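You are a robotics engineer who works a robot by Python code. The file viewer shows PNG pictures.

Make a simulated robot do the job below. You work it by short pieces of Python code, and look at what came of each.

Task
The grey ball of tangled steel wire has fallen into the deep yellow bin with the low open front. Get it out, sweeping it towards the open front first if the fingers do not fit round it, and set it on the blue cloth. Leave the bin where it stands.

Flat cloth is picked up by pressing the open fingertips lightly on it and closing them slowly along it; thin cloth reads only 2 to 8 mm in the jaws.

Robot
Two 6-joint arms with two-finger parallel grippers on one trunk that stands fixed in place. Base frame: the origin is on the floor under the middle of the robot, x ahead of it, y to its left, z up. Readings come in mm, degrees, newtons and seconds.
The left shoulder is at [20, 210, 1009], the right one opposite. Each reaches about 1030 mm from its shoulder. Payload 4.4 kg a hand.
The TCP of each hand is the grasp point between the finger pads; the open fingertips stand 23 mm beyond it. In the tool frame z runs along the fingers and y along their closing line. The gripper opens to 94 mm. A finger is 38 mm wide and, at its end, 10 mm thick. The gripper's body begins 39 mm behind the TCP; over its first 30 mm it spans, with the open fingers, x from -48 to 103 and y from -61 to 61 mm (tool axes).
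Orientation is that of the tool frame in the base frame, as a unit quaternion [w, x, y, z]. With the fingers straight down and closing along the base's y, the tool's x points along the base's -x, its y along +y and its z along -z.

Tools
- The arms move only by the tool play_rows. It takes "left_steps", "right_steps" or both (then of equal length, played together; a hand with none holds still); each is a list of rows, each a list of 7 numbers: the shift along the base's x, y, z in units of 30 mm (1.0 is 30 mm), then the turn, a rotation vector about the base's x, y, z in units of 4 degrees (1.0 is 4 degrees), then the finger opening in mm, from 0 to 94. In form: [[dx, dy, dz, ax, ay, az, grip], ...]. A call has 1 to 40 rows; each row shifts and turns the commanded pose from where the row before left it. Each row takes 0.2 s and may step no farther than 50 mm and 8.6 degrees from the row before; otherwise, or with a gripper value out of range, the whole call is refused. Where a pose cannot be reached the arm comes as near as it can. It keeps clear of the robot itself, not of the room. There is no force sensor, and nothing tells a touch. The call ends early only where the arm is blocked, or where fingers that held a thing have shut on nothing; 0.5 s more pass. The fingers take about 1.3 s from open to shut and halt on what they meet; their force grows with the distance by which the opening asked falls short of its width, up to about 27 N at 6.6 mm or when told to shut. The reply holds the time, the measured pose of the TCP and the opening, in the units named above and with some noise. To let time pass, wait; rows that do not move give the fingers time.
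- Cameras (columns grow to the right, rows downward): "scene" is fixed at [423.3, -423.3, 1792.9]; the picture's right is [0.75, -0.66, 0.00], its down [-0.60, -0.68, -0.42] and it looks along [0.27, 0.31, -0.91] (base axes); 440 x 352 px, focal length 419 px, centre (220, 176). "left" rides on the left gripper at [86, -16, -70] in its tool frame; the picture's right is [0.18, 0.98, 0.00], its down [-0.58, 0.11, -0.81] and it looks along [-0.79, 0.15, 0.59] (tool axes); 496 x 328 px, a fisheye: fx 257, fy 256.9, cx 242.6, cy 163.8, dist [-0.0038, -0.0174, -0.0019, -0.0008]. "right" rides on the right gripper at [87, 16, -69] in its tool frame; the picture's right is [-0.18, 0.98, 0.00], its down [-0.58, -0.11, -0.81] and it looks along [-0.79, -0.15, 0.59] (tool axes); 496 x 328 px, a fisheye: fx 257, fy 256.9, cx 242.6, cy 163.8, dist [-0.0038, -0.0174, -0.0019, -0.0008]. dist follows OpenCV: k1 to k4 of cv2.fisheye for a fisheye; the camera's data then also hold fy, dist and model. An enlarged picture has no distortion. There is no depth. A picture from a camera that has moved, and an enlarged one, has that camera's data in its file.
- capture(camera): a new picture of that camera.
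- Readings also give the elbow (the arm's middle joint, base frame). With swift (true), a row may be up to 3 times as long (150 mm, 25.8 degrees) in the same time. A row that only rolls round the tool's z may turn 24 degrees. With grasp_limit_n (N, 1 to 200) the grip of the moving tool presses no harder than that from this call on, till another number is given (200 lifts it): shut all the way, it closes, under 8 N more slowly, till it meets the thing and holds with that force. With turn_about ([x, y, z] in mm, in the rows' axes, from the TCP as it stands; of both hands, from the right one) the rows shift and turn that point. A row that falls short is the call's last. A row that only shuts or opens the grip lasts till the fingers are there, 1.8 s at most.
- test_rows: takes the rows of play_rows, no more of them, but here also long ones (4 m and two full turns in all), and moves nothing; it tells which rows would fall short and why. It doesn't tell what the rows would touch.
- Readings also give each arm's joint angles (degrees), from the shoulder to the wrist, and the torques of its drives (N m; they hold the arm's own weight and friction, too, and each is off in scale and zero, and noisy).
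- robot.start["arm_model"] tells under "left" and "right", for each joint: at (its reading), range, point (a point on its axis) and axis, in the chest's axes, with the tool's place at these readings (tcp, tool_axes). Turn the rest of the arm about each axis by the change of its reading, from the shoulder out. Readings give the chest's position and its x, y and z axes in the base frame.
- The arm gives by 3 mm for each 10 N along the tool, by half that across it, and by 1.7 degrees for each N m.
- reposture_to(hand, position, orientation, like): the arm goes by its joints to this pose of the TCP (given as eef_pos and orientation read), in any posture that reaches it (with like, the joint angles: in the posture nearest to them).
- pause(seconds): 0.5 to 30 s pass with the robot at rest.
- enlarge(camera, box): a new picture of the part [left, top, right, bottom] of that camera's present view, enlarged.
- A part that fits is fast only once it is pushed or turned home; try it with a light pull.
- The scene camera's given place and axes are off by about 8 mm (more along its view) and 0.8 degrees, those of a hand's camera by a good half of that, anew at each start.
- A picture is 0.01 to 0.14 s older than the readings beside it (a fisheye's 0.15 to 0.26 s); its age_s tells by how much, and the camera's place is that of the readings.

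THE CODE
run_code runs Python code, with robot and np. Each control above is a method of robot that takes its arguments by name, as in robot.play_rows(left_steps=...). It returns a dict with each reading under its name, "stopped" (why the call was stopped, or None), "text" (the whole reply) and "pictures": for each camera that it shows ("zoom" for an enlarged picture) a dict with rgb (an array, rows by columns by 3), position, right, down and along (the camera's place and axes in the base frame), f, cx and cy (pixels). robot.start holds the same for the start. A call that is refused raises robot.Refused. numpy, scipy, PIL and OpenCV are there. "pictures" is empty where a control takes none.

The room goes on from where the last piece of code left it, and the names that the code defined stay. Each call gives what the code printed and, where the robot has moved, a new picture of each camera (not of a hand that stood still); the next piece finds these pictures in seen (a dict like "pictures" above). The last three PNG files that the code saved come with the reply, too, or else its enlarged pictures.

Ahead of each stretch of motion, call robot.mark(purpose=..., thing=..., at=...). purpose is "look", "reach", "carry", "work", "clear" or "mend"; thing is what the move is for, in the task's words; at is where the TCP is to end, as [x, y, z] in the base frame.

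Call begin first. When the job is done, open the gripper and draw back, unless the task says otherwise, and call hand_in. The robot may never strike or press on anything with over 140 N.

Request:
begin()

```text
The code runs in /workdir/runs/start0.
t: 0.0
left_eef_pos: [604.2, 80.6, 1216.2]
left_orientation: [0.0, 0.001, 1.0, 0.0]
left_opening: 94.1
left_joint angles: [-29.5, 29.2, 0.0, 81.2, -17.6, 80.2, 34.2]
left_joint torques: [-9.24, -24.0, -0.62, -11.19, -0.97, 0.08, -0.02]
left_elbow: [252.2, 219.0, 1417.5]
right_eef_pos: [519.3, -460.8, 1153.2]
right_orientation: [0.0, 0.0, 1.0, 0.0]
right_opening: 93.6
right_joint angles: [6.7, 12.2, 0.0, 97.3, -21.3, 69.3, 0.6]
right_joint torques: [-8.29, -30.55, -0.31, -7.43, -1.42, 0.08, -0.38]
right_elbow: [158.0, -378.4, 1421.9]
chest position: [0.7, -0.4, 1008.0]
chest axes: [[1.0, 0.0, 0.0], [0.0, 1.0, 0.0], [0.0, 0.0, 1.0]]
at 0 s; pictures: scene, right, left
```

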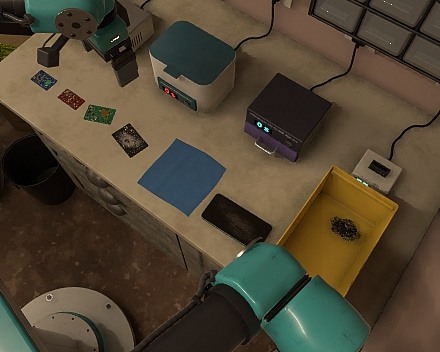

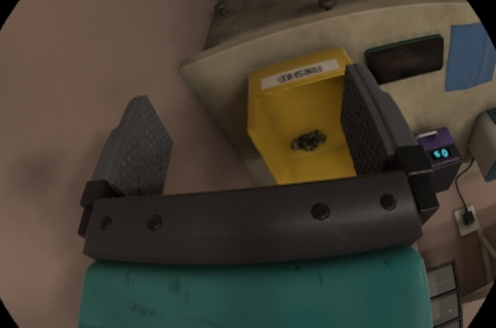

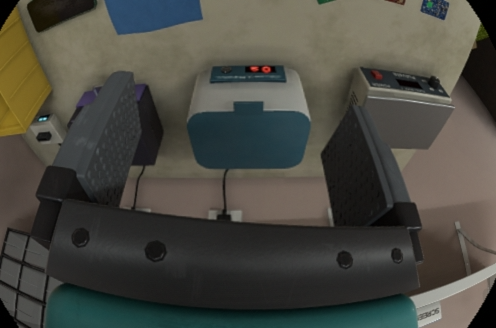

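```python
import numpy as np, cv2
from PIL import Image
s=robot.start
print(s.keys())
for k,p in s['pictures'].items():
    print(k,{a:(b if a!='rgb' else b.shape) for a,b in p.items()})
print(s['arm_model'])
z1=robot.enlarge(camera='scene',box=[270,150,420,310])
z2=robot.enlarge(camera='right',box=[230,30,400,200])
z3=robot.enlarge(camera='scene',box=[120,120,290,256])
for z in (z1,z2,z3):
    print(z['text']); print({a:(b if a!='rgb' else b.shape) for a,b in z['pictures']['zoom'].items()})
```

```text
dict_keys(['stopped', 'text', 't', 'left_eef_pos', 'left_orientation', 'left_opening', 'left_joint angles', 'left_joint torques', 'left_elbow', 'right_eef_pos', 'right_orientation', 'right_opening', 'right_joint angles', 'right_joint torques', 'right_elbow', 'chest position', 'chest axes', 'pictures', 'arm_model'])
scene {'position': array([ 423.3, -423.3, 1792.9]), 'right': array([ 0.7514, -0.6598,  0.    ]), 'down': array([-0.6003, -0.6836, -0.4152]), 'along': array([ 0.274 ,  0.312 , -0.9097]), 'f': 418.8, 'cx': 220.0, 'cy': 176.0, 'age_s': 0.033, 'rgb': (352, 440, 3)}
right {'position': array([ 432.7, -443. , 1221.1]), 'right': array([ 1.834e-01,  9.830e-01, -6.000e-04]), 'down': array([ 0.5809, -0.1079,  0.8068]), 'along': array([ 0.793 , -0.1483, -0.5909]), 'f': 257.0, 'cx': 242.6, 'cy': 163.8, 'fy': 256.9, 'dist': array([-0.0038, -0.0174, -0.0019, -0.0008]), 'model': 'fisheye', 'age_s': 0.225, 'rgb': (328, 496, 3)}
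left {'position': array([ 517.5,   64.5, 1287.7]), 'right': array([-1.849e-01,  9.827e-01,  2.000e-04]), 'down': array([0.5812, 0.1092, 0.8064]), 'along': array([ 0.7925,  0.1493, -0.5914]), 'f': 257.0, 'cx': 242.6, 'cy': 163.8, 'fy': 256.9, 'dist': array([-0.0038, -0.0174, -0.0019, -0.0008]), 'model': 'fisheye', 'age_s': 0.206, 'rgb': (328, 496, 3)}
{'left': {'at': [-29.54, 29.24, 0.0, 81.23, -17.63, 80.2, 34.19], 'range': [[-129.0, 129.0], [-84.0, 118.0], [0.0, 0.0], [2.0, 147.0], [-164.0, 164.0], [-115.0, 115.0], [-172.0, 172.0]], 'point': [[20.0, 148.4, -167.7], [20.0, 209.6, 0.0], [79.6, 219.9, 126.6], [249.8, 220.3, 409.1], [358.9, 161.2, 427.5], [603.9, 80.1, 384.7], [603.9, 80.1, 314.7]], 'axis': [[0.0, 0.3429, 0.9394], [0.4931, 0.8173, -0.2983], [0.0, 0.0, 0.0], [0.4931, 0.8173, -0.2983], [-0.8151, 0.5538, 0.1701], [0.562, 0.8271, 0.0001], [-0.0002, 0.0, 1.0]], 'slides': [False, False, False, False, False, False, False], 'tcp': [603.9, 80.1, 207.6], 'tool_axes': [[-1.0, 0.0001, -0.0002], [0.0001, 1.0, 0.0], [0.0002, 0.0, -1.0]]}, 'right': {'at': [6.75, 12.2, 0.0, 97.33, -21.33, 69.35, 0.62], 'range': [[-129.0, 129.0], [-84.0, 118.0], [0.0, 0.0], [2.0, 147.0], [-164.0, 164.0], [-115.0, 115.0], [-172.0, 172.0]], 'point': [[20.0, -148.4, -167.7], [20.0, -209.6, 0.0], [49.4, -259.9, 127.6], [157.9, -378.7, 415.6], [282.5, -392.2, 409.6], [519.0, -460.1, 320.9], [519.1, -460.1, 250.9]], 'axis': [[0.0, 0.3429, -0.9394], [0.1175, 0.9329, 0.3405], [0.0, 0.0, 0.0], [0.1175, 0.9329, 0.3405], [0.9359, 0.0107, -0.3521], [-0.0114, 0.9999, 0.0], [0.0007, 0.0, -1.0]], 'slides': [False, False, False, False, False, False, False], 'tcp': [519.2, -460.1, 143.9], 'tool_axes': [[-1.0, -0.0005, -0.0007], [-0.0005, 1.0, 0.0], [0.0007, 0.0, -1.0]]}}
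2.20 times; it has an f, cx and cy of its own
{'position': array([ 423.3, -423.3, 1792.9]), 'right': array([ 0.7514, -0.6598,  0.    ]), 'down': array([-0.6003, -0.6836, -0.4152]), 'along': array([ 0.274 ,  0.312 , -0.9097]), 'f': 921.4, 'cx': -44.0, 'cy': 57.2, 'age_s': 0.033, 'rgb': (352, 440, 3)}
2.25 times; it has an f, cx and cy of its own
{'position': array([ 432.7, -443. , 1221.1]), 'right': array([ 1.834e-01,  9.830e-01, -6.000e-04]), 'down': array([ 0.5809, -0.1079,  0.8068]), 'along': array([ 0.793 , -0.1483, -0.5909]), 'f': 577.6, 'cx': 31.0, 'cy': 398.0, 'age_s': 0.225, 'rgb': (496, 496, 3)}
2.59 times; it has an f, cx and cy of its own
{'position': array([ 423.3, -423.3, 1792.9]), 'right': array([ 0.7514, -0.6598,  0.    ]), 'down': array([-0.6003, -0.6836, -0.4152]), 'along': array([ 0.274 ,  0.312 , -0.9097]), 'f': 1084.0, 'cx': 258.8, 'cy': 144.9, 'age_s': 0.033, 'rgb': (352, 440, 3)}
at 0 s; pictures: 002_zoom.png, 003_zoom.png, 004_zoom.png
```

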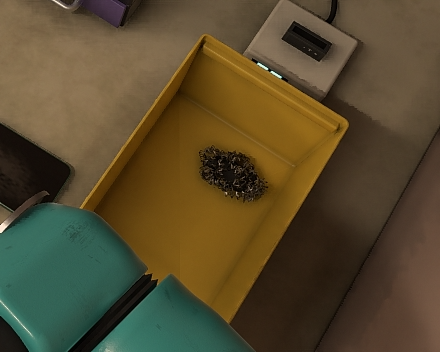

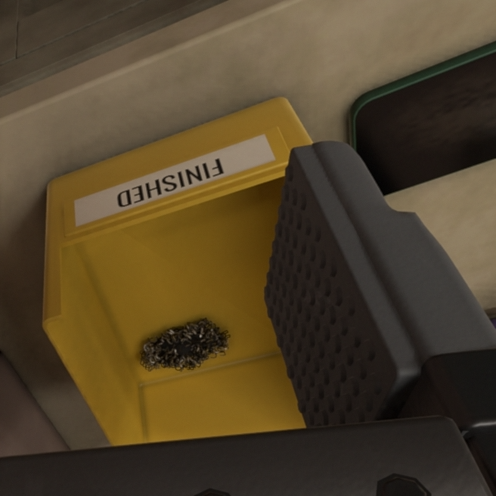

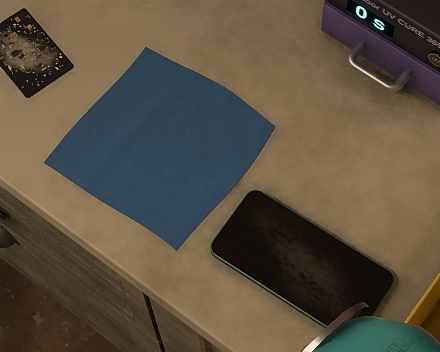

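```python
def ray(p,u,v):
    if p.get('model')=='fisheye':
        K=np.array([[p['f'],0,p['cx']],[0,p['fy'],p['cy']],[0,0,1.]])
        x,y=cv2.fisheye.undistortPoints(np.array([[[u,v]]],float),K,np.array(p['dist'],float))[0,0]
    else:
        x=(u-p['cx'])/p['f']; y=(v-p['cy'])/p['f']
    d=x*np.array(p['right'])+y*np.array(p['down'])+np.array(p['along'])
    return np.array(p['position'],float),d/np.linalg.norm(d)
def tri(*rs):
    A=np.zeros((3,3));b=np.zeros(3)
    for o,d in rs:
        M=np.eye(3)-np.outer(d,d);A+=M;b+=M@o
    X=np.linalg.solve(A,b)
    return X.round(1),[round(float(np.linalg.norm(np.cross(X-o,d))),1) for o,d in rs]
def onz(r,z):
    o,d=r; return (o+d*(z-o[2])/d[2]).round(1)
def proj(p,X):
    X=np.atleast_2d(np.array(X,float))-p['position']
    c=np.stack([X@p['right'],X@p['down'],X@p['along']],1)
    if p.get('model')=='fisheye':
        K=np.array([[p['f'],0,p['cx']],[0,p['fy'],p['cy']],[0,0,1.]])
        return cv2.fisheye.projectPoints(c[None],np.zeros(3),np.zeros(3),K,np.array(p['dist'],float))[0][0]
    return np.stack([p['cx']+p['f']*c[:,0]/c[:,2],p['cy']+p['f']*c[:,1]/c[:,2]],1)
Z1,Z2,Z3=[z['pictures']['zoom'] for z in (z1,z2,z3)]
S,R,L=[s['pictures'][k] for k in ('scene','right','left')]
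print('ball',tri(ray(Z1,233,174),ray(Z2,185,345)))
a=robot.enlarge(camera='scene',box=[315,200,375,255])['pictures']['zoom']
b=robot.enlarge(camera='right',box=[275,110,345,170])['pictures']['zoom']
c=robot.enlarge(camera='right',box=[356,0,496,120])['pictures']['zoom']
def save(p,n,k=2):
    im=Image.fromarray(np.array(p['rgb']).astype(np.uint8)); im.resize((int(im.width*k),int(im.height*k)),Image.LANCZOS).save(n)
save(a,'a.png');save(b,'b.png');save(c,'c.png')
```

```text
ball (array([ 814.2, -390.9,  901.1]), [7.6, 7.6])
at 0 s; pictures: a.png, b.png, c.png
```

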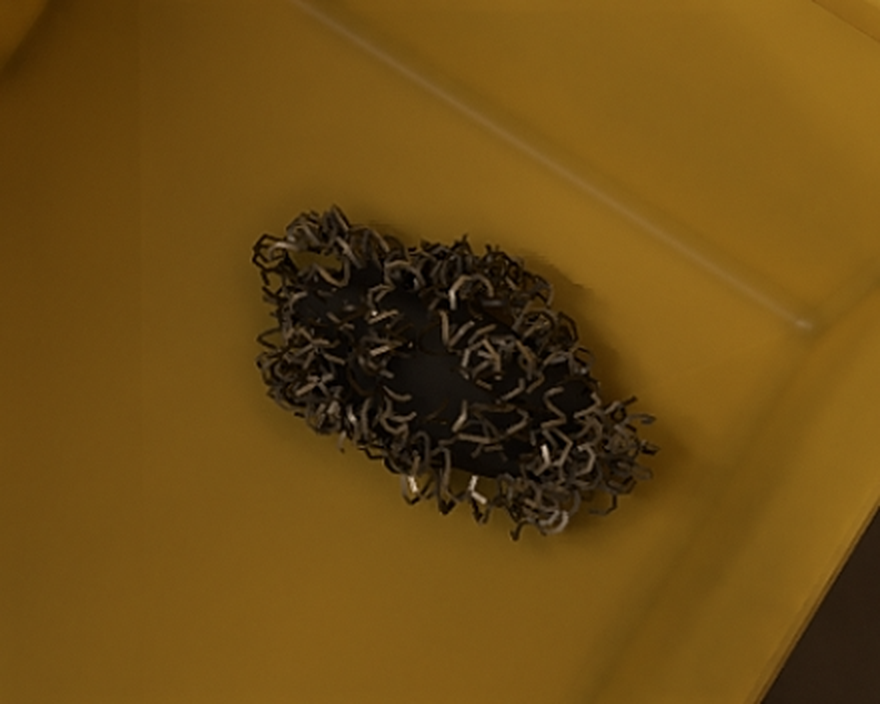

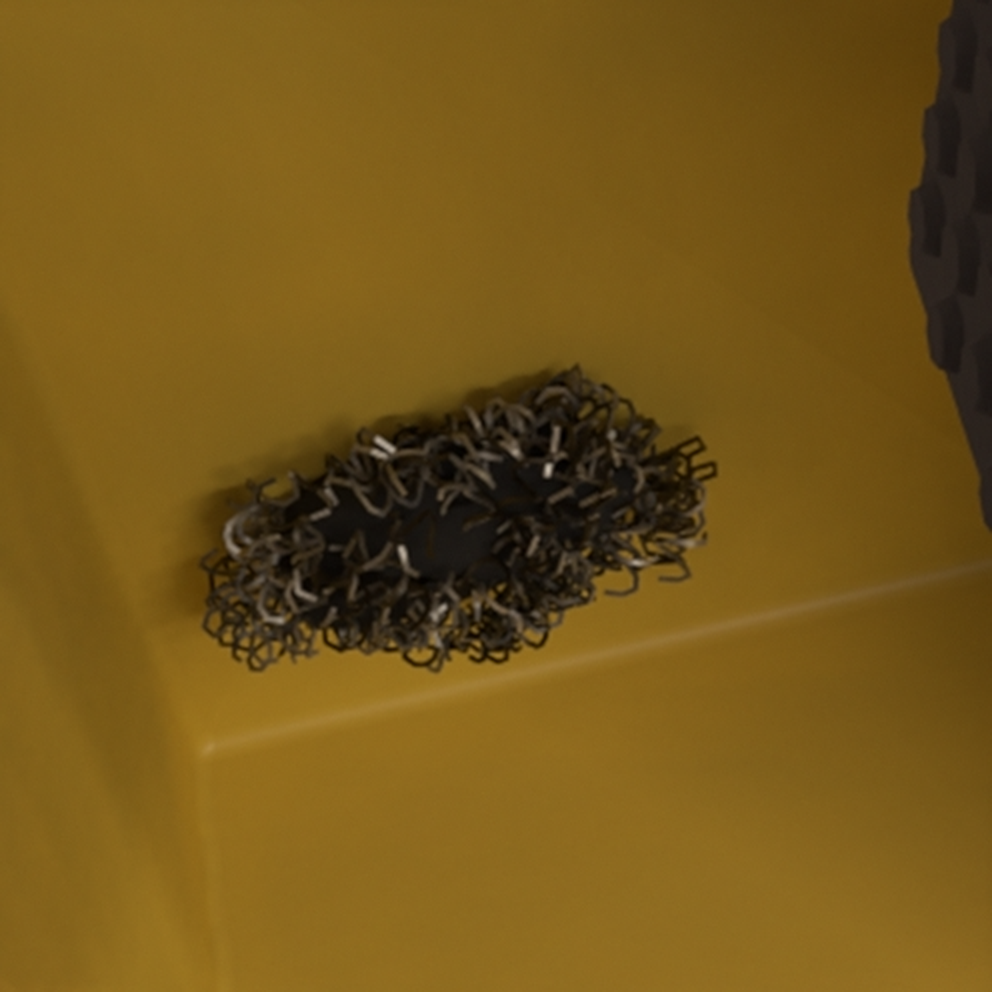

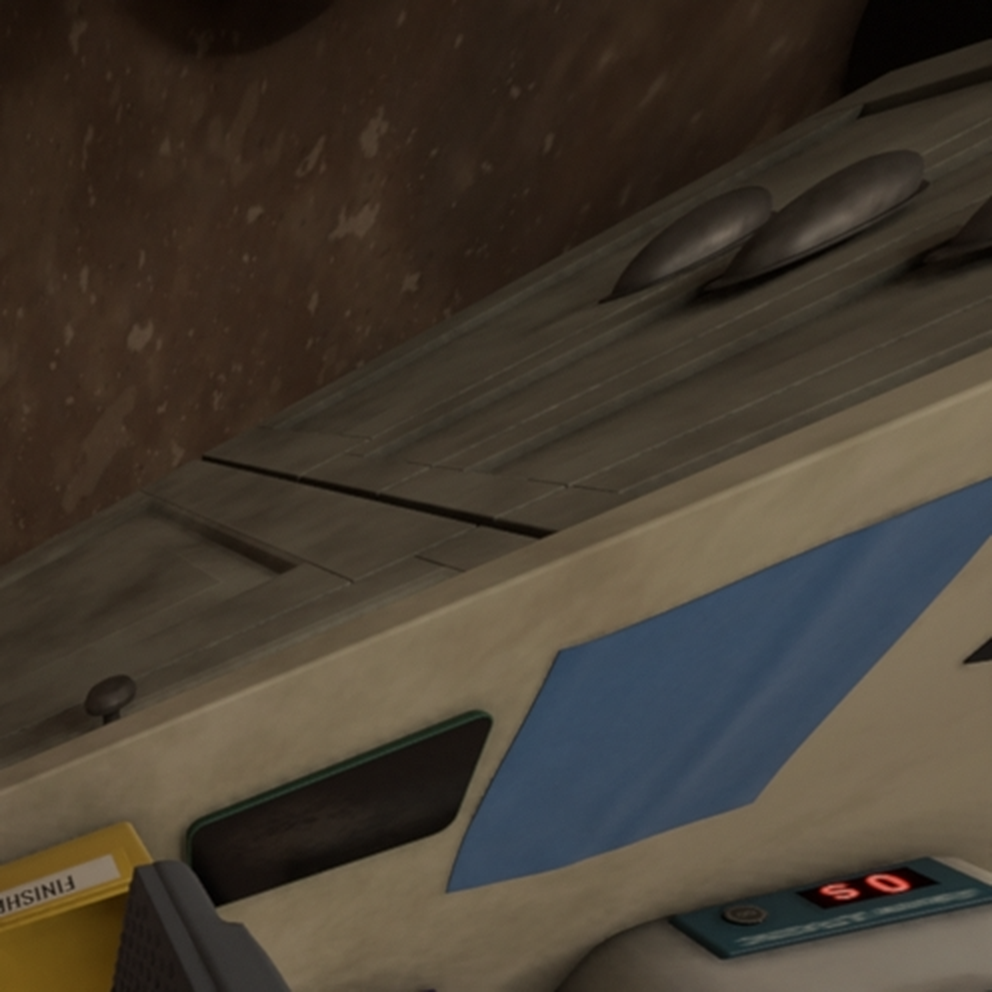

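```python
d=robot.enlarge(camera='left',box=[0,0,220,160])['pictures']['zoom']
e=robot.enlarge(camera='scene',box=[270,155,410,310])['pictures']['zoom']
save(d,'a.png');save(e,'b.png',2.5);save(Z2,'c.png')
print('A',tri(ray(Z3,147,47),ray(c,377.5,400.5),ray(L,202,19)))
print('B',tri(ray(Z3,276,127),ray(c,223.5,445.5),ray(L,119,34)))
print('C',tri(ray(Z3,178,251),ray(c,278.5,325.5)))
```

```text
A (array([674.3,  30.5, 902.6]), [5.7, 6.1, 0.6])
B (array([ 710.9, -110.4,  900.4]), [6.0, 6.5, 0.7])
C (array([ 567.8, -146.7,  904.8]), [4.6, 4.6])
at 0 s; pictures: a.png, b.png, c.png
```

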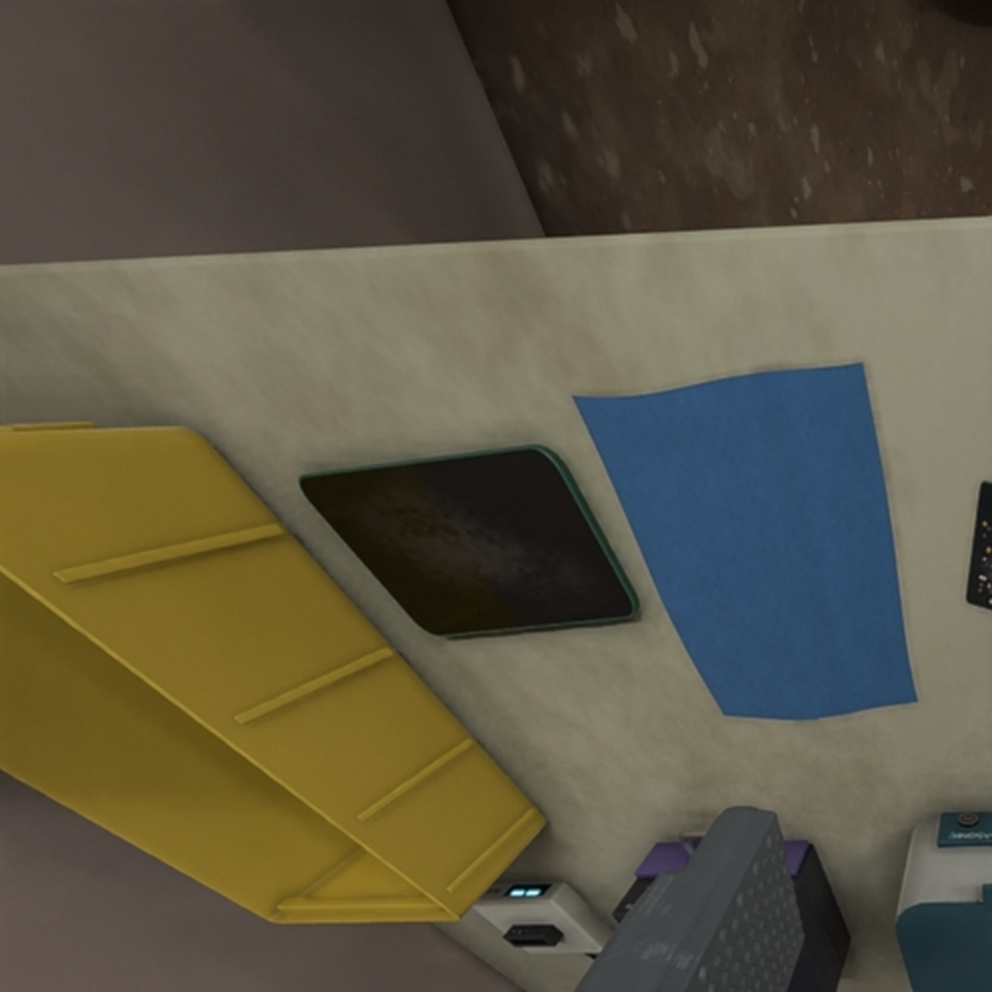

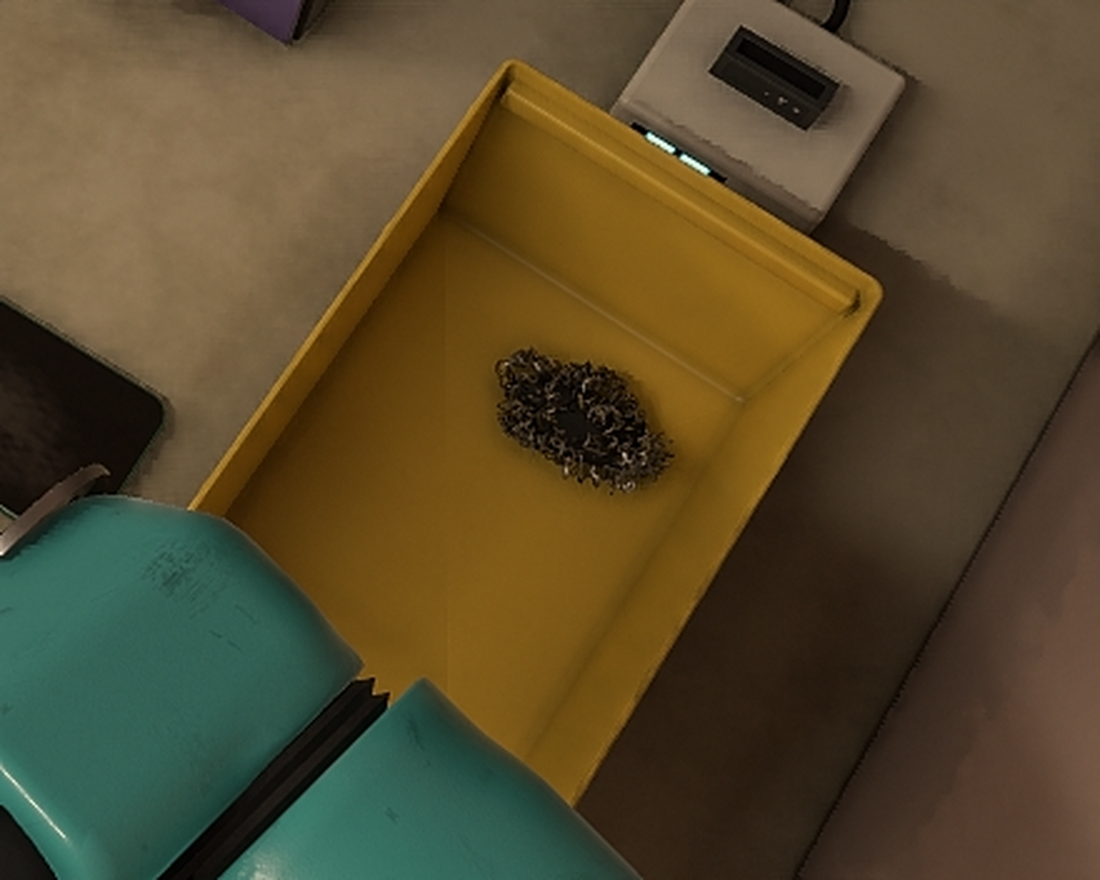

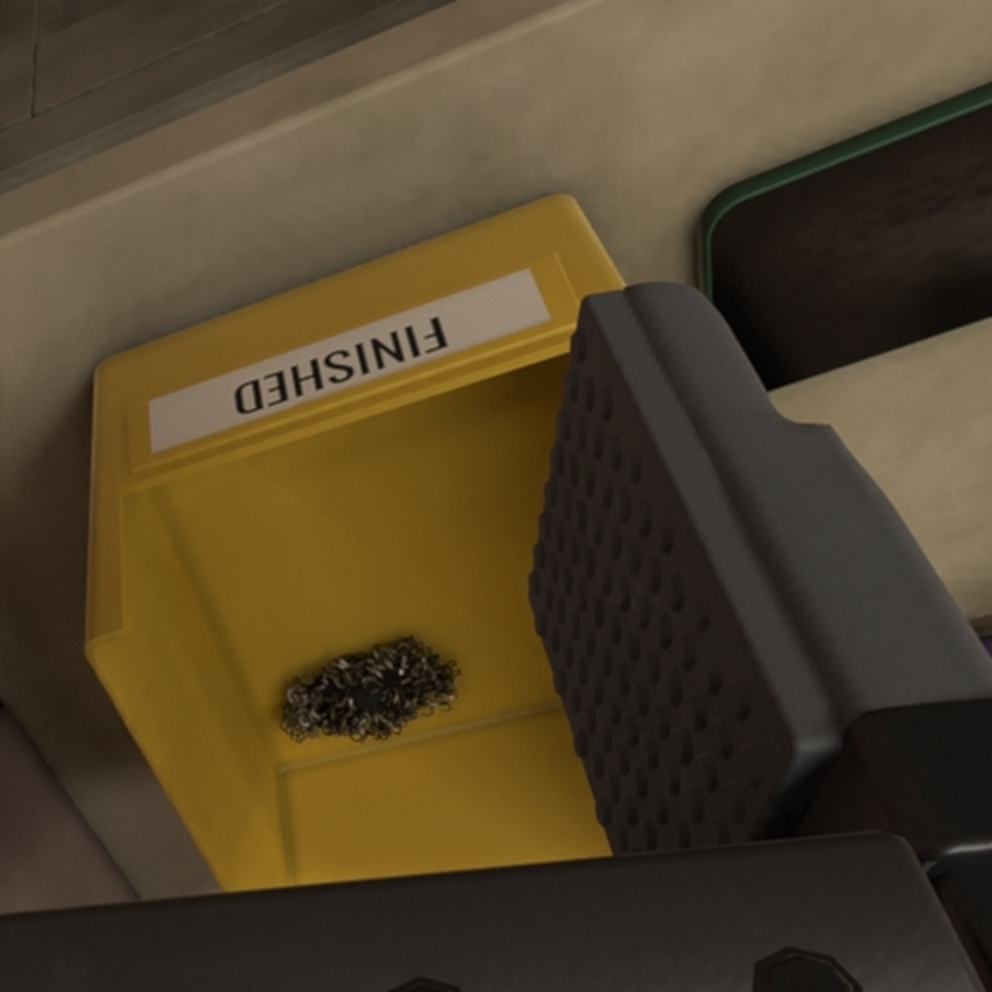

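```python
f_=robot.enlarge(camera='scene',box=[150,70,290,170])['pictures']['zoom']
g_=robot.enlarge(camera='right',box=[410,100,496,190])['pictures']['zoom']
h_=robot.enlarge(camera='left',box=[180,0,460,120])['pictures']['zoom']
save(f_,'a.png',2.5);save(g_,'b.png',2);save(h_,'c.png')
print('TBL',tri(ray(e,511/2.5,60/2.5),ray(d,229,459.5)))
print('TBR',tri(ray(e,882/2.5,290/2.5),ray(d,136.5,460.5)))
print('inner BR',tri(ray(e,742/2.5,402/2.5),ray(Z2,140.5,385)))
print('FL bottom',tri(ray(Z2,285,98),ray(d,98.5,214.5)))
```

```text
TBL (array([ 841.3, -295.2, 1028. ]), [0.4, 0.4])
TBR (array([ 871.7, -438.4, 1027. ]), [0.7, 0.7])
inner BR (array([ 870.9, -427.7,  894.3]), [6.5, 6.5])
FL bottom (array([ 612. , -337.7,  907.9]), [1.8, 1.8])
at 0 s; pictures: a.png, b.png, c.png
```

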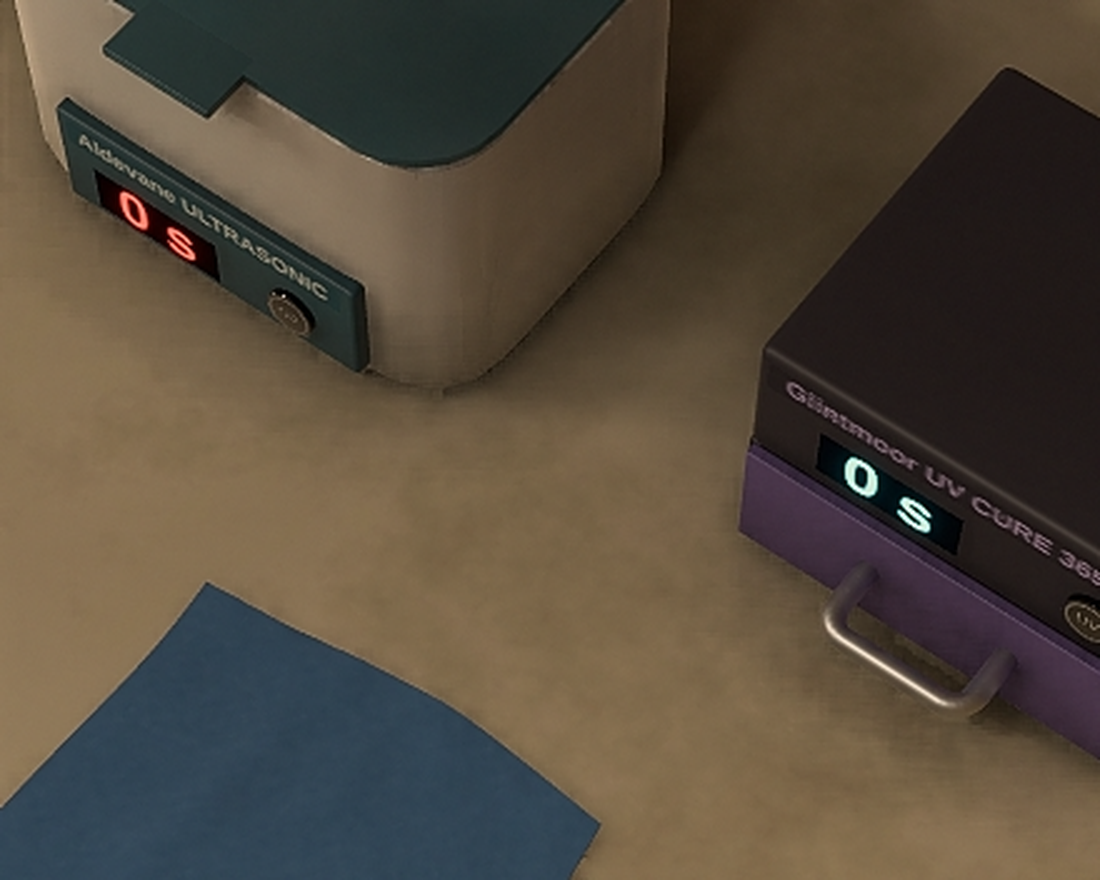

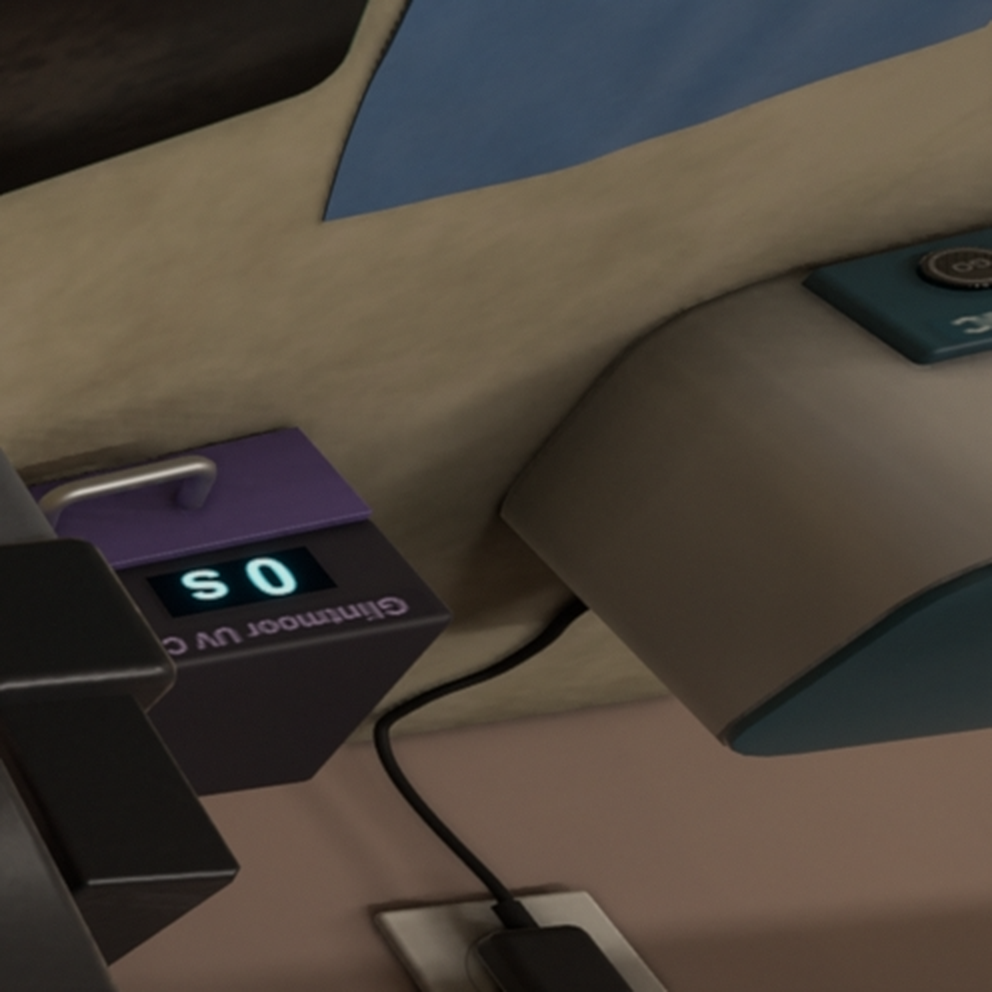

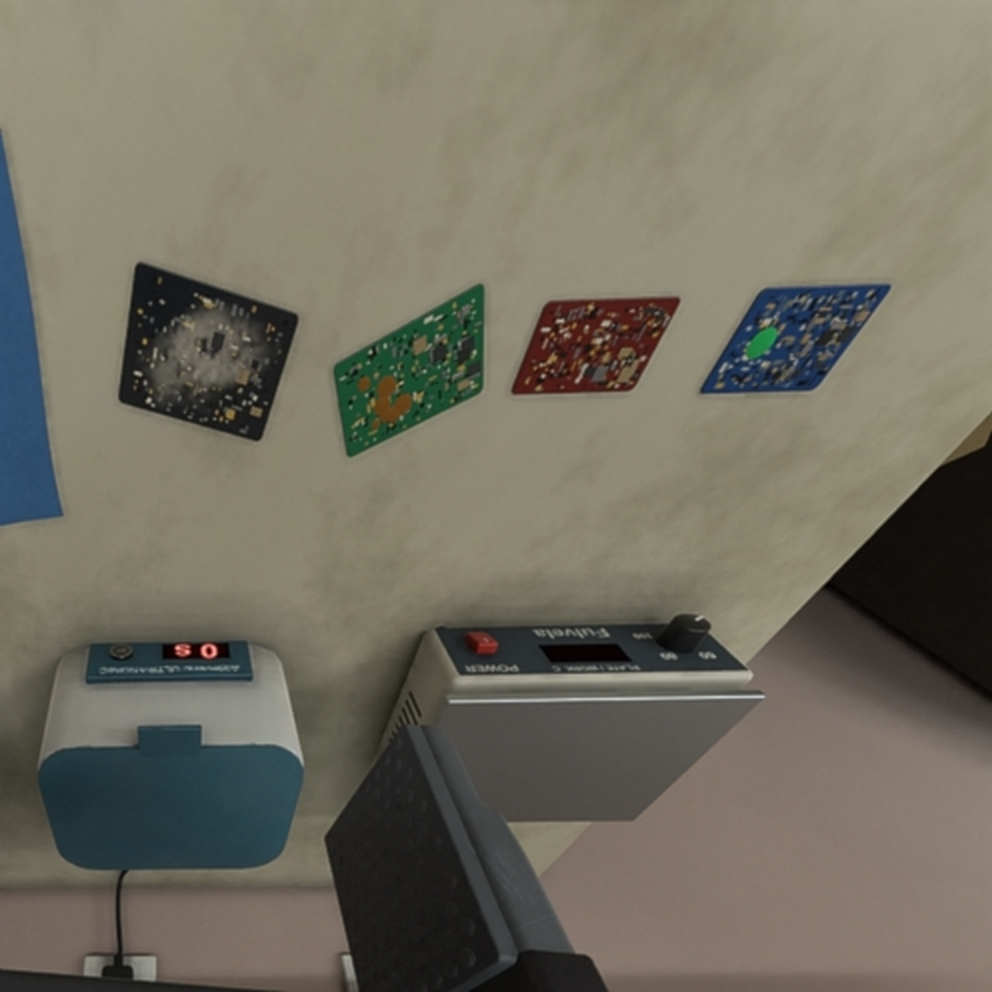

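```python
from scipy.optimize import least_squares
from scipy.spatial.transform import Rotation as Ro
def q2R(q): return Ro.from_quat([q[1],q[2],q[3],q[0]])
# observations: (camera id, picture, u, v)
obs={
'A':[('s',f_,207/2.5,582/2.5),('r',c,377.5,400.5),('l',d,458.5,350.5)],
'B':[('s',f_,600/2.5,824/2.5),('r',g_,162,110.5),('l',d,362,356.5)],
'C':[('s',Z3,178,251),('r',c,278.5,325.5),('l',d,286.5,198)],
'D':[('s',Z3,44,162),('l',d,431,181.5)],
'TBL':[('s',e,511/2.5,60/2.5),('l',d,229,459.5)],
'TBR':[('s',e,882/2.5,290/2.5),('l',d,136.5,460.5)],
'IBR':[('s',e,742/2.5,402/2.5),('r',Z2,140.5,385)],
'FL':[('r',Z2,285,98),('l',d,98.5,214.5)],
'ball':[('s',a,225,185),('r',b,227.5,262.5)],
'uv0':[('s',f_,861/2.5,476/2.5),('r',g_,135.5,288.5)],
'uvc':[('s',f_,767/2.5,350/2.5),('r',g_,224,308.5)],
'uvb':[('s',f_,1007/2.5,67/2.5),('r',g_,156,389.5)],
'go':[('s',f_,288/2.5,316/2.5),('r',c,372.5,457),('l',h_,60.5,325)],
'us0':[('s',f_,134/2.5,211/2.5),('r',c,444,442),('l',h_,104.5,325.5)],
'pcbk':[('s',S,130,140),('l',h_,103,177)],
'pcbb':[('s',S,43.7,80.3),('l',h_,396,170)],
'pcbr':[('s',S,71,99),('l',h_,297,173.5)],
}
def corr(p,x):
    M=np.stack([p['right'],p['down'],p['along']],1)
    M2=M@Ro.from_rotvec(np.radians(x[3:6])).as_matrix()
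    q=dict(p); q['position']=np.array(p['position'])+M@x[:3]; q['right'],q['down'],q['along']=M2.T
    return q
ci={'s':0,'r':1,'l':2}
def BA(obs,flat=('A','B','C','D','pcbk','pcbb','pcbr'),loose=('FL','ball','IBR','TBL','TBR')):
    names=list(obs)
    X0=[tri(*[ray(p,u,v) for _,p,u,v in obs[n]])[0] for n in names]
    def res(x):
        r=list(x[:18]/np.array([5,5,8,.5,.5,.5]+[2.7,2.7,4,.28,.28,.28]*2))
        for i,n in enumerate(names):
            X=x[19+3*i:22+3*i]
            for k,p,u,v in obs[n]:
                o,dd=ray(corr(p,x[6*ci[k]:6*ci[k]+6]),u,v)
                r+=list(np.cross(X-o,dd)/(2 if n in loose else 0.8))
            if n in flat: r.append((X[2]-x[18])/1.0)
        return np.array(r)
    x0=np.concatenate([np.zeros(18),[900],np.ravel(X0)])
    sol=least_squares(res,x0)
    cov=np.linalg.inv(sol.jac.T@sol.jac); sd=np.sqrt(np.diag(cov))
    print('cost',sol.cost,'z',sol.x[18],sd[18]); print(sol.x[:18].reshape(3,6).round(2))
    P={}
    for i,n in enumerate(names):
        P[n]=sol.x[19+3*i:22+3*i]; print(n,P[n].round(1),sd[19+3*i:22+3*i].round(1))
    return sol.x[:18].reshape(3,6),P
CAL,P=BA(obs)
def cr(k,p,u,v): return ray(corr(p,CAL[ci[k]]),u,v)
```

```text
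cost 10.114663554461595 z 906.1262101960941 3.966709448085617
[[-3.29  1.95  3.5   0.24 -0.33 -0.03]
 [-0.94  3.55 -2.48 -0.1  -0.04  0.16]
 [ 0.76 -2.31  3.98  0.16  0.02 -0.08]]
A [672.   34.1 906.5] [3.4 3.  4. ]
B [ 708.3 -107.6  905.9] [3.5 2.5 4. ]
C [ 566.9 -141.2  905.4] [2.9 2.4 3.9]
D [530.2   1.3 906.5] [2.9 2.8 4. ]
TBL [ 836.  -287.5 1028.1] [4.6 3.  4.5]
TBR [ 867.1 -429.9 1026.2] [5.  3.6 4.8]
IBR [ 858.8 -424.2  908.3] [6.3 3.3 6.7]
FL [ 614.5 -336.2  906. ] [3.6 2.9 4.9]
ball [ 804.6 -388.2  913.9] [5.8 3.1 6.6]
uv0 [819.4 -95.7 968.9] [4.2 2.8 4. ]
uvc [814.9 -58.2 996.2] [4.1 2.9 3.8]
uvb [935.6 -32.2 998.2] [5.1 3.2 4.1]
go [746.   81.9 927.2] [3.8 3.2 4.1]
us0 [734.1 145.  928.3] [3.8 3.6 4.3]
pcbk [583.3 103.9 906.3] [3.1 3.3 4.1]
pcbb [520.9 397.8 906.1] [3.4 5.6 4.1]
pcbr [542.2 300.4 906.2] [3.3 4.7 4.1]
at 0 s; pictures: none, as the robot has not moved
```

```python
print('scene rim')
for n,(u,v) in dict(TBL=(511,60),TBR=(882,290),Lmid=(193,508),Rmid=(574,802)).items():
    print(n,onz(cr('s',e,u/2.5,v/2.5),1027))
print('right rim')
for n,(u,v) in dict(TFR=(88,648),TFRin=(122,634),Rr=(222,888)).items():
    print(n,onz(cr('r',Z2,u/2,v/2),1027))
for n,(u,v) in dict(FR=(98,364),FL=(570,196),Fm=(330,273)).items():
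    print(n,onz(cr('r',Z2,u/2,v/2),906))
for n,(u,v) in dict(FL=(197,429),BL=(546,822)).items():
    print(n,onz(cr('l',d,u/2,v/2),906))
for z in (950,960,970,980):
    print(z,onz(cr('r',Z2,61,247),z),onz(cr('r',Z2,250,186),z))
for n,(u,v) in dict(l=(262,240),r=(640,490),far=(520,262),near=(395,470)).items():
    print(n,onz(cr('s',a,u/2,v/2),918))
for n,(u,v) in dict(l=(712,470),r=(205,600),far=(520,655),near=(400,430)).items():
    print(n,onz(cr('r',b,u/2,v/2),918))
d2=robot.enlarge(camera='left',box=[0,0,70,150])['pictures']['zoom']
r2=robot.enlarge(camera='right',box=[235,40,355,140])['pictures']['zoom']
s2=robot.enlarge(camera='scene',box=[10,0,170,110])['pictures']['zoom']
save(d2,'a.png');save(r2,'b.png');save(s2,'c.png',2.5)
```

```text
scene rim
TBL [ 836.4 -287.4 1027. ]
TBR [ 866.4 -430.  1027. ]
Lmid [ 636.6 -329.9 1027. ]
Rmid [ 660.1 -474.9 1027. ]
right rim
TFR [ 639.9 -476.3 1027. ]
TFRin [ 636.6 -467.3 1027. ]
Rr [ 759.8 -452.2 1027. ]
FR [ 641.5 -471.6  906. ]
FL [ 614.7 -336.2  906. ]
Fm [ 624.9 -400.9  906. ]
FL [ 614.4 -336.   906. ]
BL [ 834.6 -290.6  906. ]
950 [ 657.  -467.8  950. ] [ 635.3 -361.9  950. ]
960 [ 648.8 -466.9  960. ] [ 628.  -364.8  960. ]
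970 [ 640.7 -466.   970. ] [ 620.6 -367.8  970. ]
980 [ 632.5 -465.2  980. ] [ 613.3 -370.8  980. ]
l [ 796.4 -353.2  918. ]
r [ 811.3 -424.6  918. ]
far [ 826.5 -384.8  918. ]
near [ 783.1 -395.4  918. ]
l [ 794.3 -352.9  918. ]
r [ 809.4 -422.8  918. ]
far [ 831.  -377.4  918. ]
near [ 778.1 -395.4  918. ]
at 0 s; pictures: a.png, b.png, c.png
```

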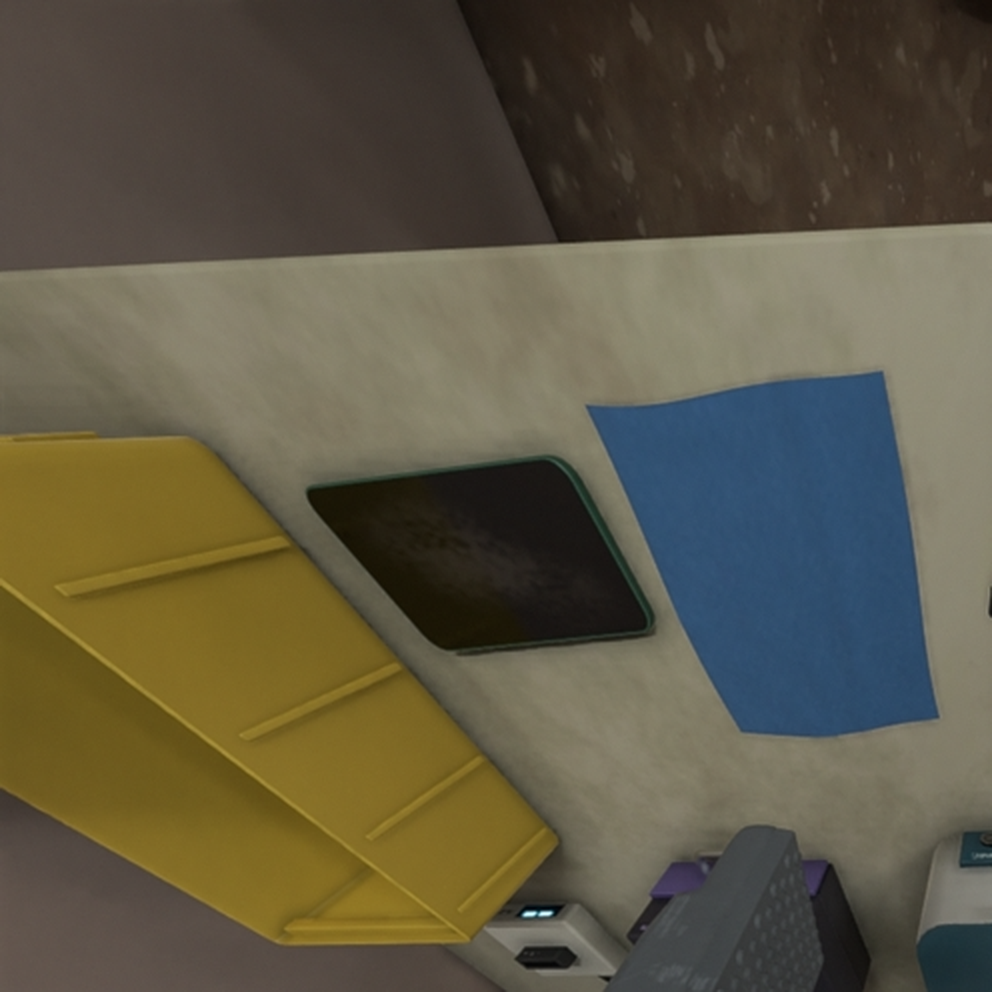

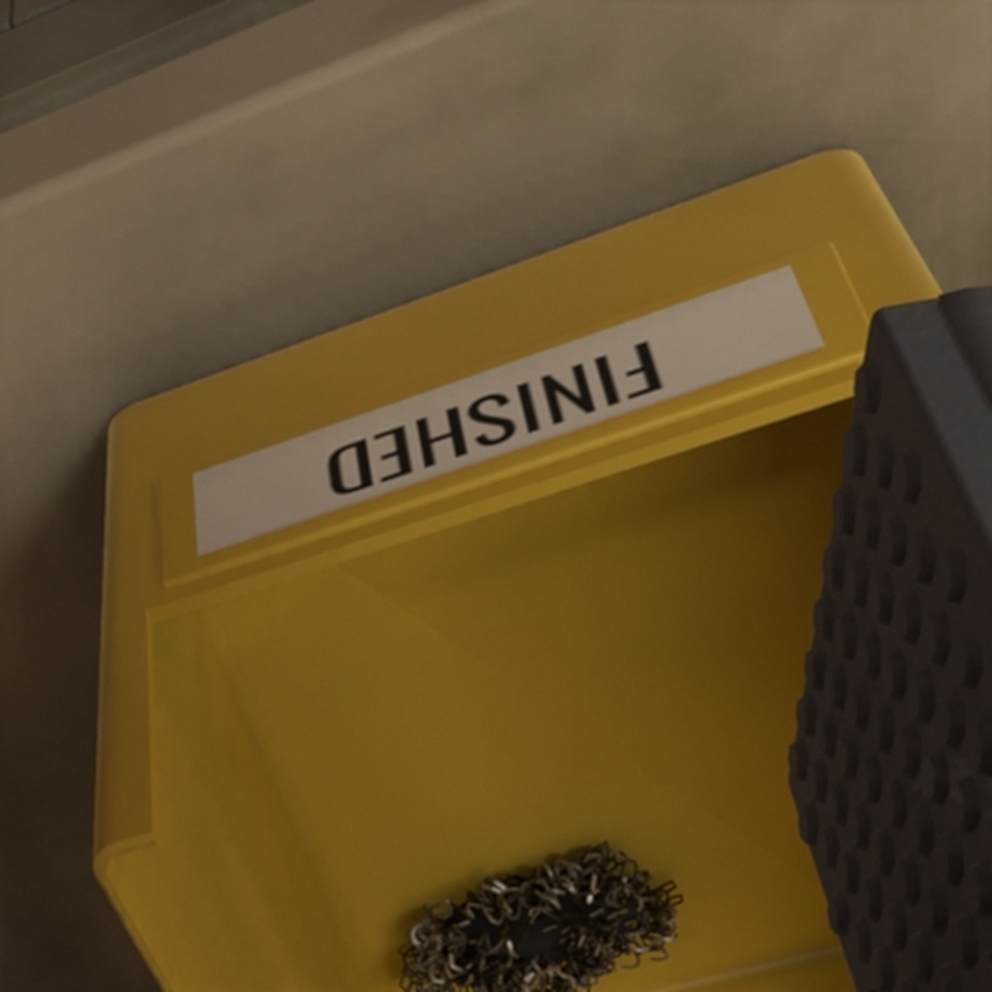

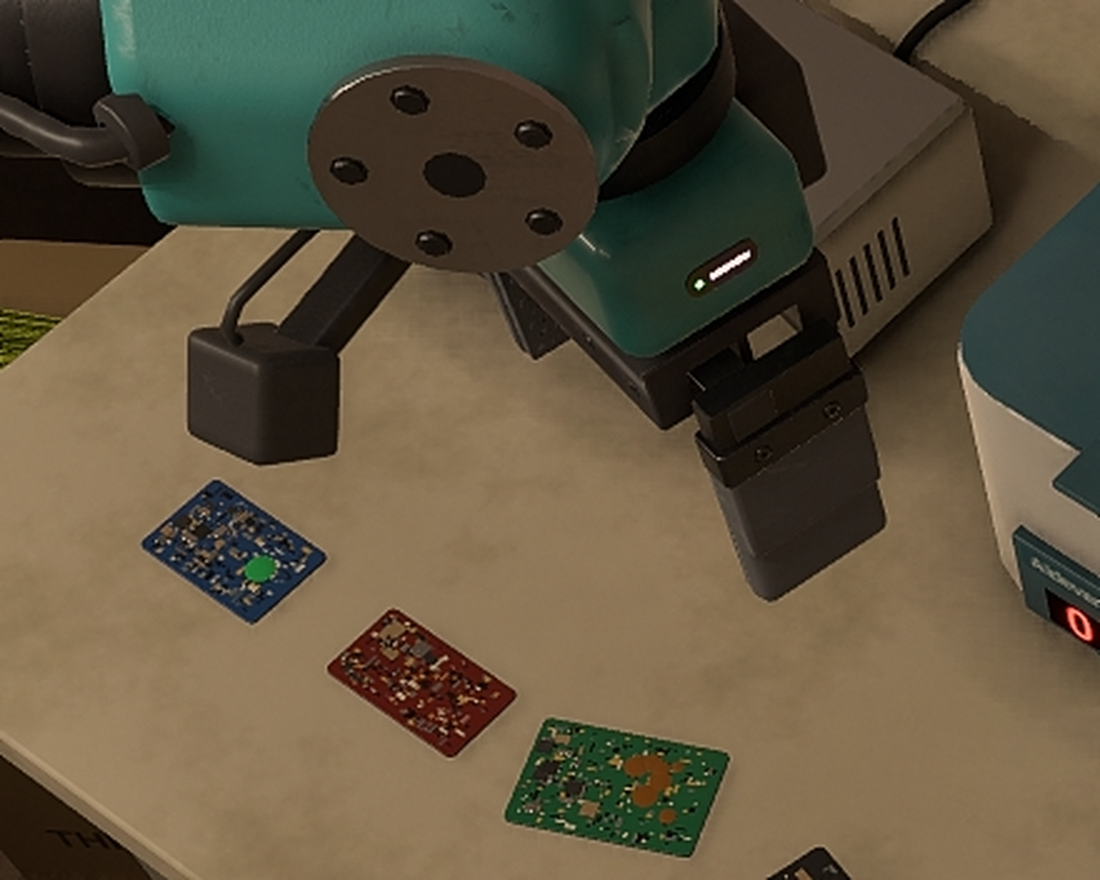

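```python
th=np.radians(12.0); U=np.array([np.cos(th),np.sin(th),0]); V=np.array([-np.sin(th),np.cos(th),0]); W=np.array([0,0,1.])
def uvz(X): X=np.array(X); return np.array([X@U,X@V,X[2]]).round(1)
def xyz(u,v,z): return u*U+v*V+z*W
print('wall',uvz(onz(cr('s',e,1100/2.5,330/2.5),906)),uvz(onz(cr('s',e,800/2.5,875/2.5),906)))
print('ledge',uvz(onz(cr('s',e,680/2.5,212/2.5),1015)))
print('floor right',uvz(onz(cr('s',e,640/2.5,580/2.5),910)),uvz(onz(cr('r',Z2,215/2,625/2),910)), 'left',uvz(onz(cr('s',e,330/2.5,368/2.5),910)))
# left gripper in tool frame from the scene picture
Rl=q2R(s['left_orientation']).as_matrix(); pl=np.array(s['left_eef_pos'])
def tool_on(r,Rm,p,ax,val):
    o,dd=r; o=Rm.T@(o-p); dd=Rm.T@dd
    return (o+dd*(val-o[ax])/dd[ax]).round(1)
for n,(u,v),y in [('tipc1',(768,601),-57),('tipc2',(886,527),-57),('carr1',(720,488),-61),('carr2',(866,402),-61),('carr3',(712,400),-57),('rail',(665,430),-45),('rail2',(826,255),-45),('body',(645,357),-45),('body2',(812,250),-45),('dark',(826,172),-15),('dark2',(800,62),-15),('cam',(262,464),-32),('cam2',(337,452),-25),('cam3',(188,430),-5)]:
    print(n,tool_on(cr('s',s2,u/2.5,v/2.5),Rl,pl,1,y))
R0=Ro.from_matrix(np.diag([-1.,1,-1]))
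def ori(yaw,tilt,roll): return Ro.from_euler('z',yaw,degrees=True)*Ro.from_euler('x',-roll,degrees=True)*Ro.from_euler('y',-tilt,degrees=True)*R0
fa=robot.enlarge(camera='right',box=[70,80,200,210])['pictures']['zoom']
fb=robot.enlarge(camera='right',box=[320,50,450,180])['pictures']['zoom']
save(fa,'a.png');save(fb,'b.png')
```

```text
wall [ 862.9 -692.7  906. ] [ 608.4 -695.   906. ]
ledge [ 749.  -532.2 1015. ]
floor right [ 666.3 -596.9  910. ] [ 649.6 -593.1  910. ] left [ 667.7 -459.9  910. ]
tipc1 [ 23.5 -57.   17.1]
tipc2 [-12.8 -57.   18.4]
carr1 [ 26.7 -61.  -33. ]
carr2 [-15.  -61.  -30.7]
carr3 [ 19.9 -57.  -54.8]
rail [ 28.9 -45.  -40.8]
rail2 [-22.3 -45.  -61.3]
body [ 27.2 -45.  -64.2]
body2 [-19.3 -45.  -65.1]
dark [-41.6 -15.  -51.3]
dark2 [-42.4 -15.  -84.5]
cam [111.  -32.  -82.9]
cam2 [ 94.5 -25.  -67.2]
cam3 [117.   -5.  -74.3]
at 0 s; pictures: a.png, b.png
```

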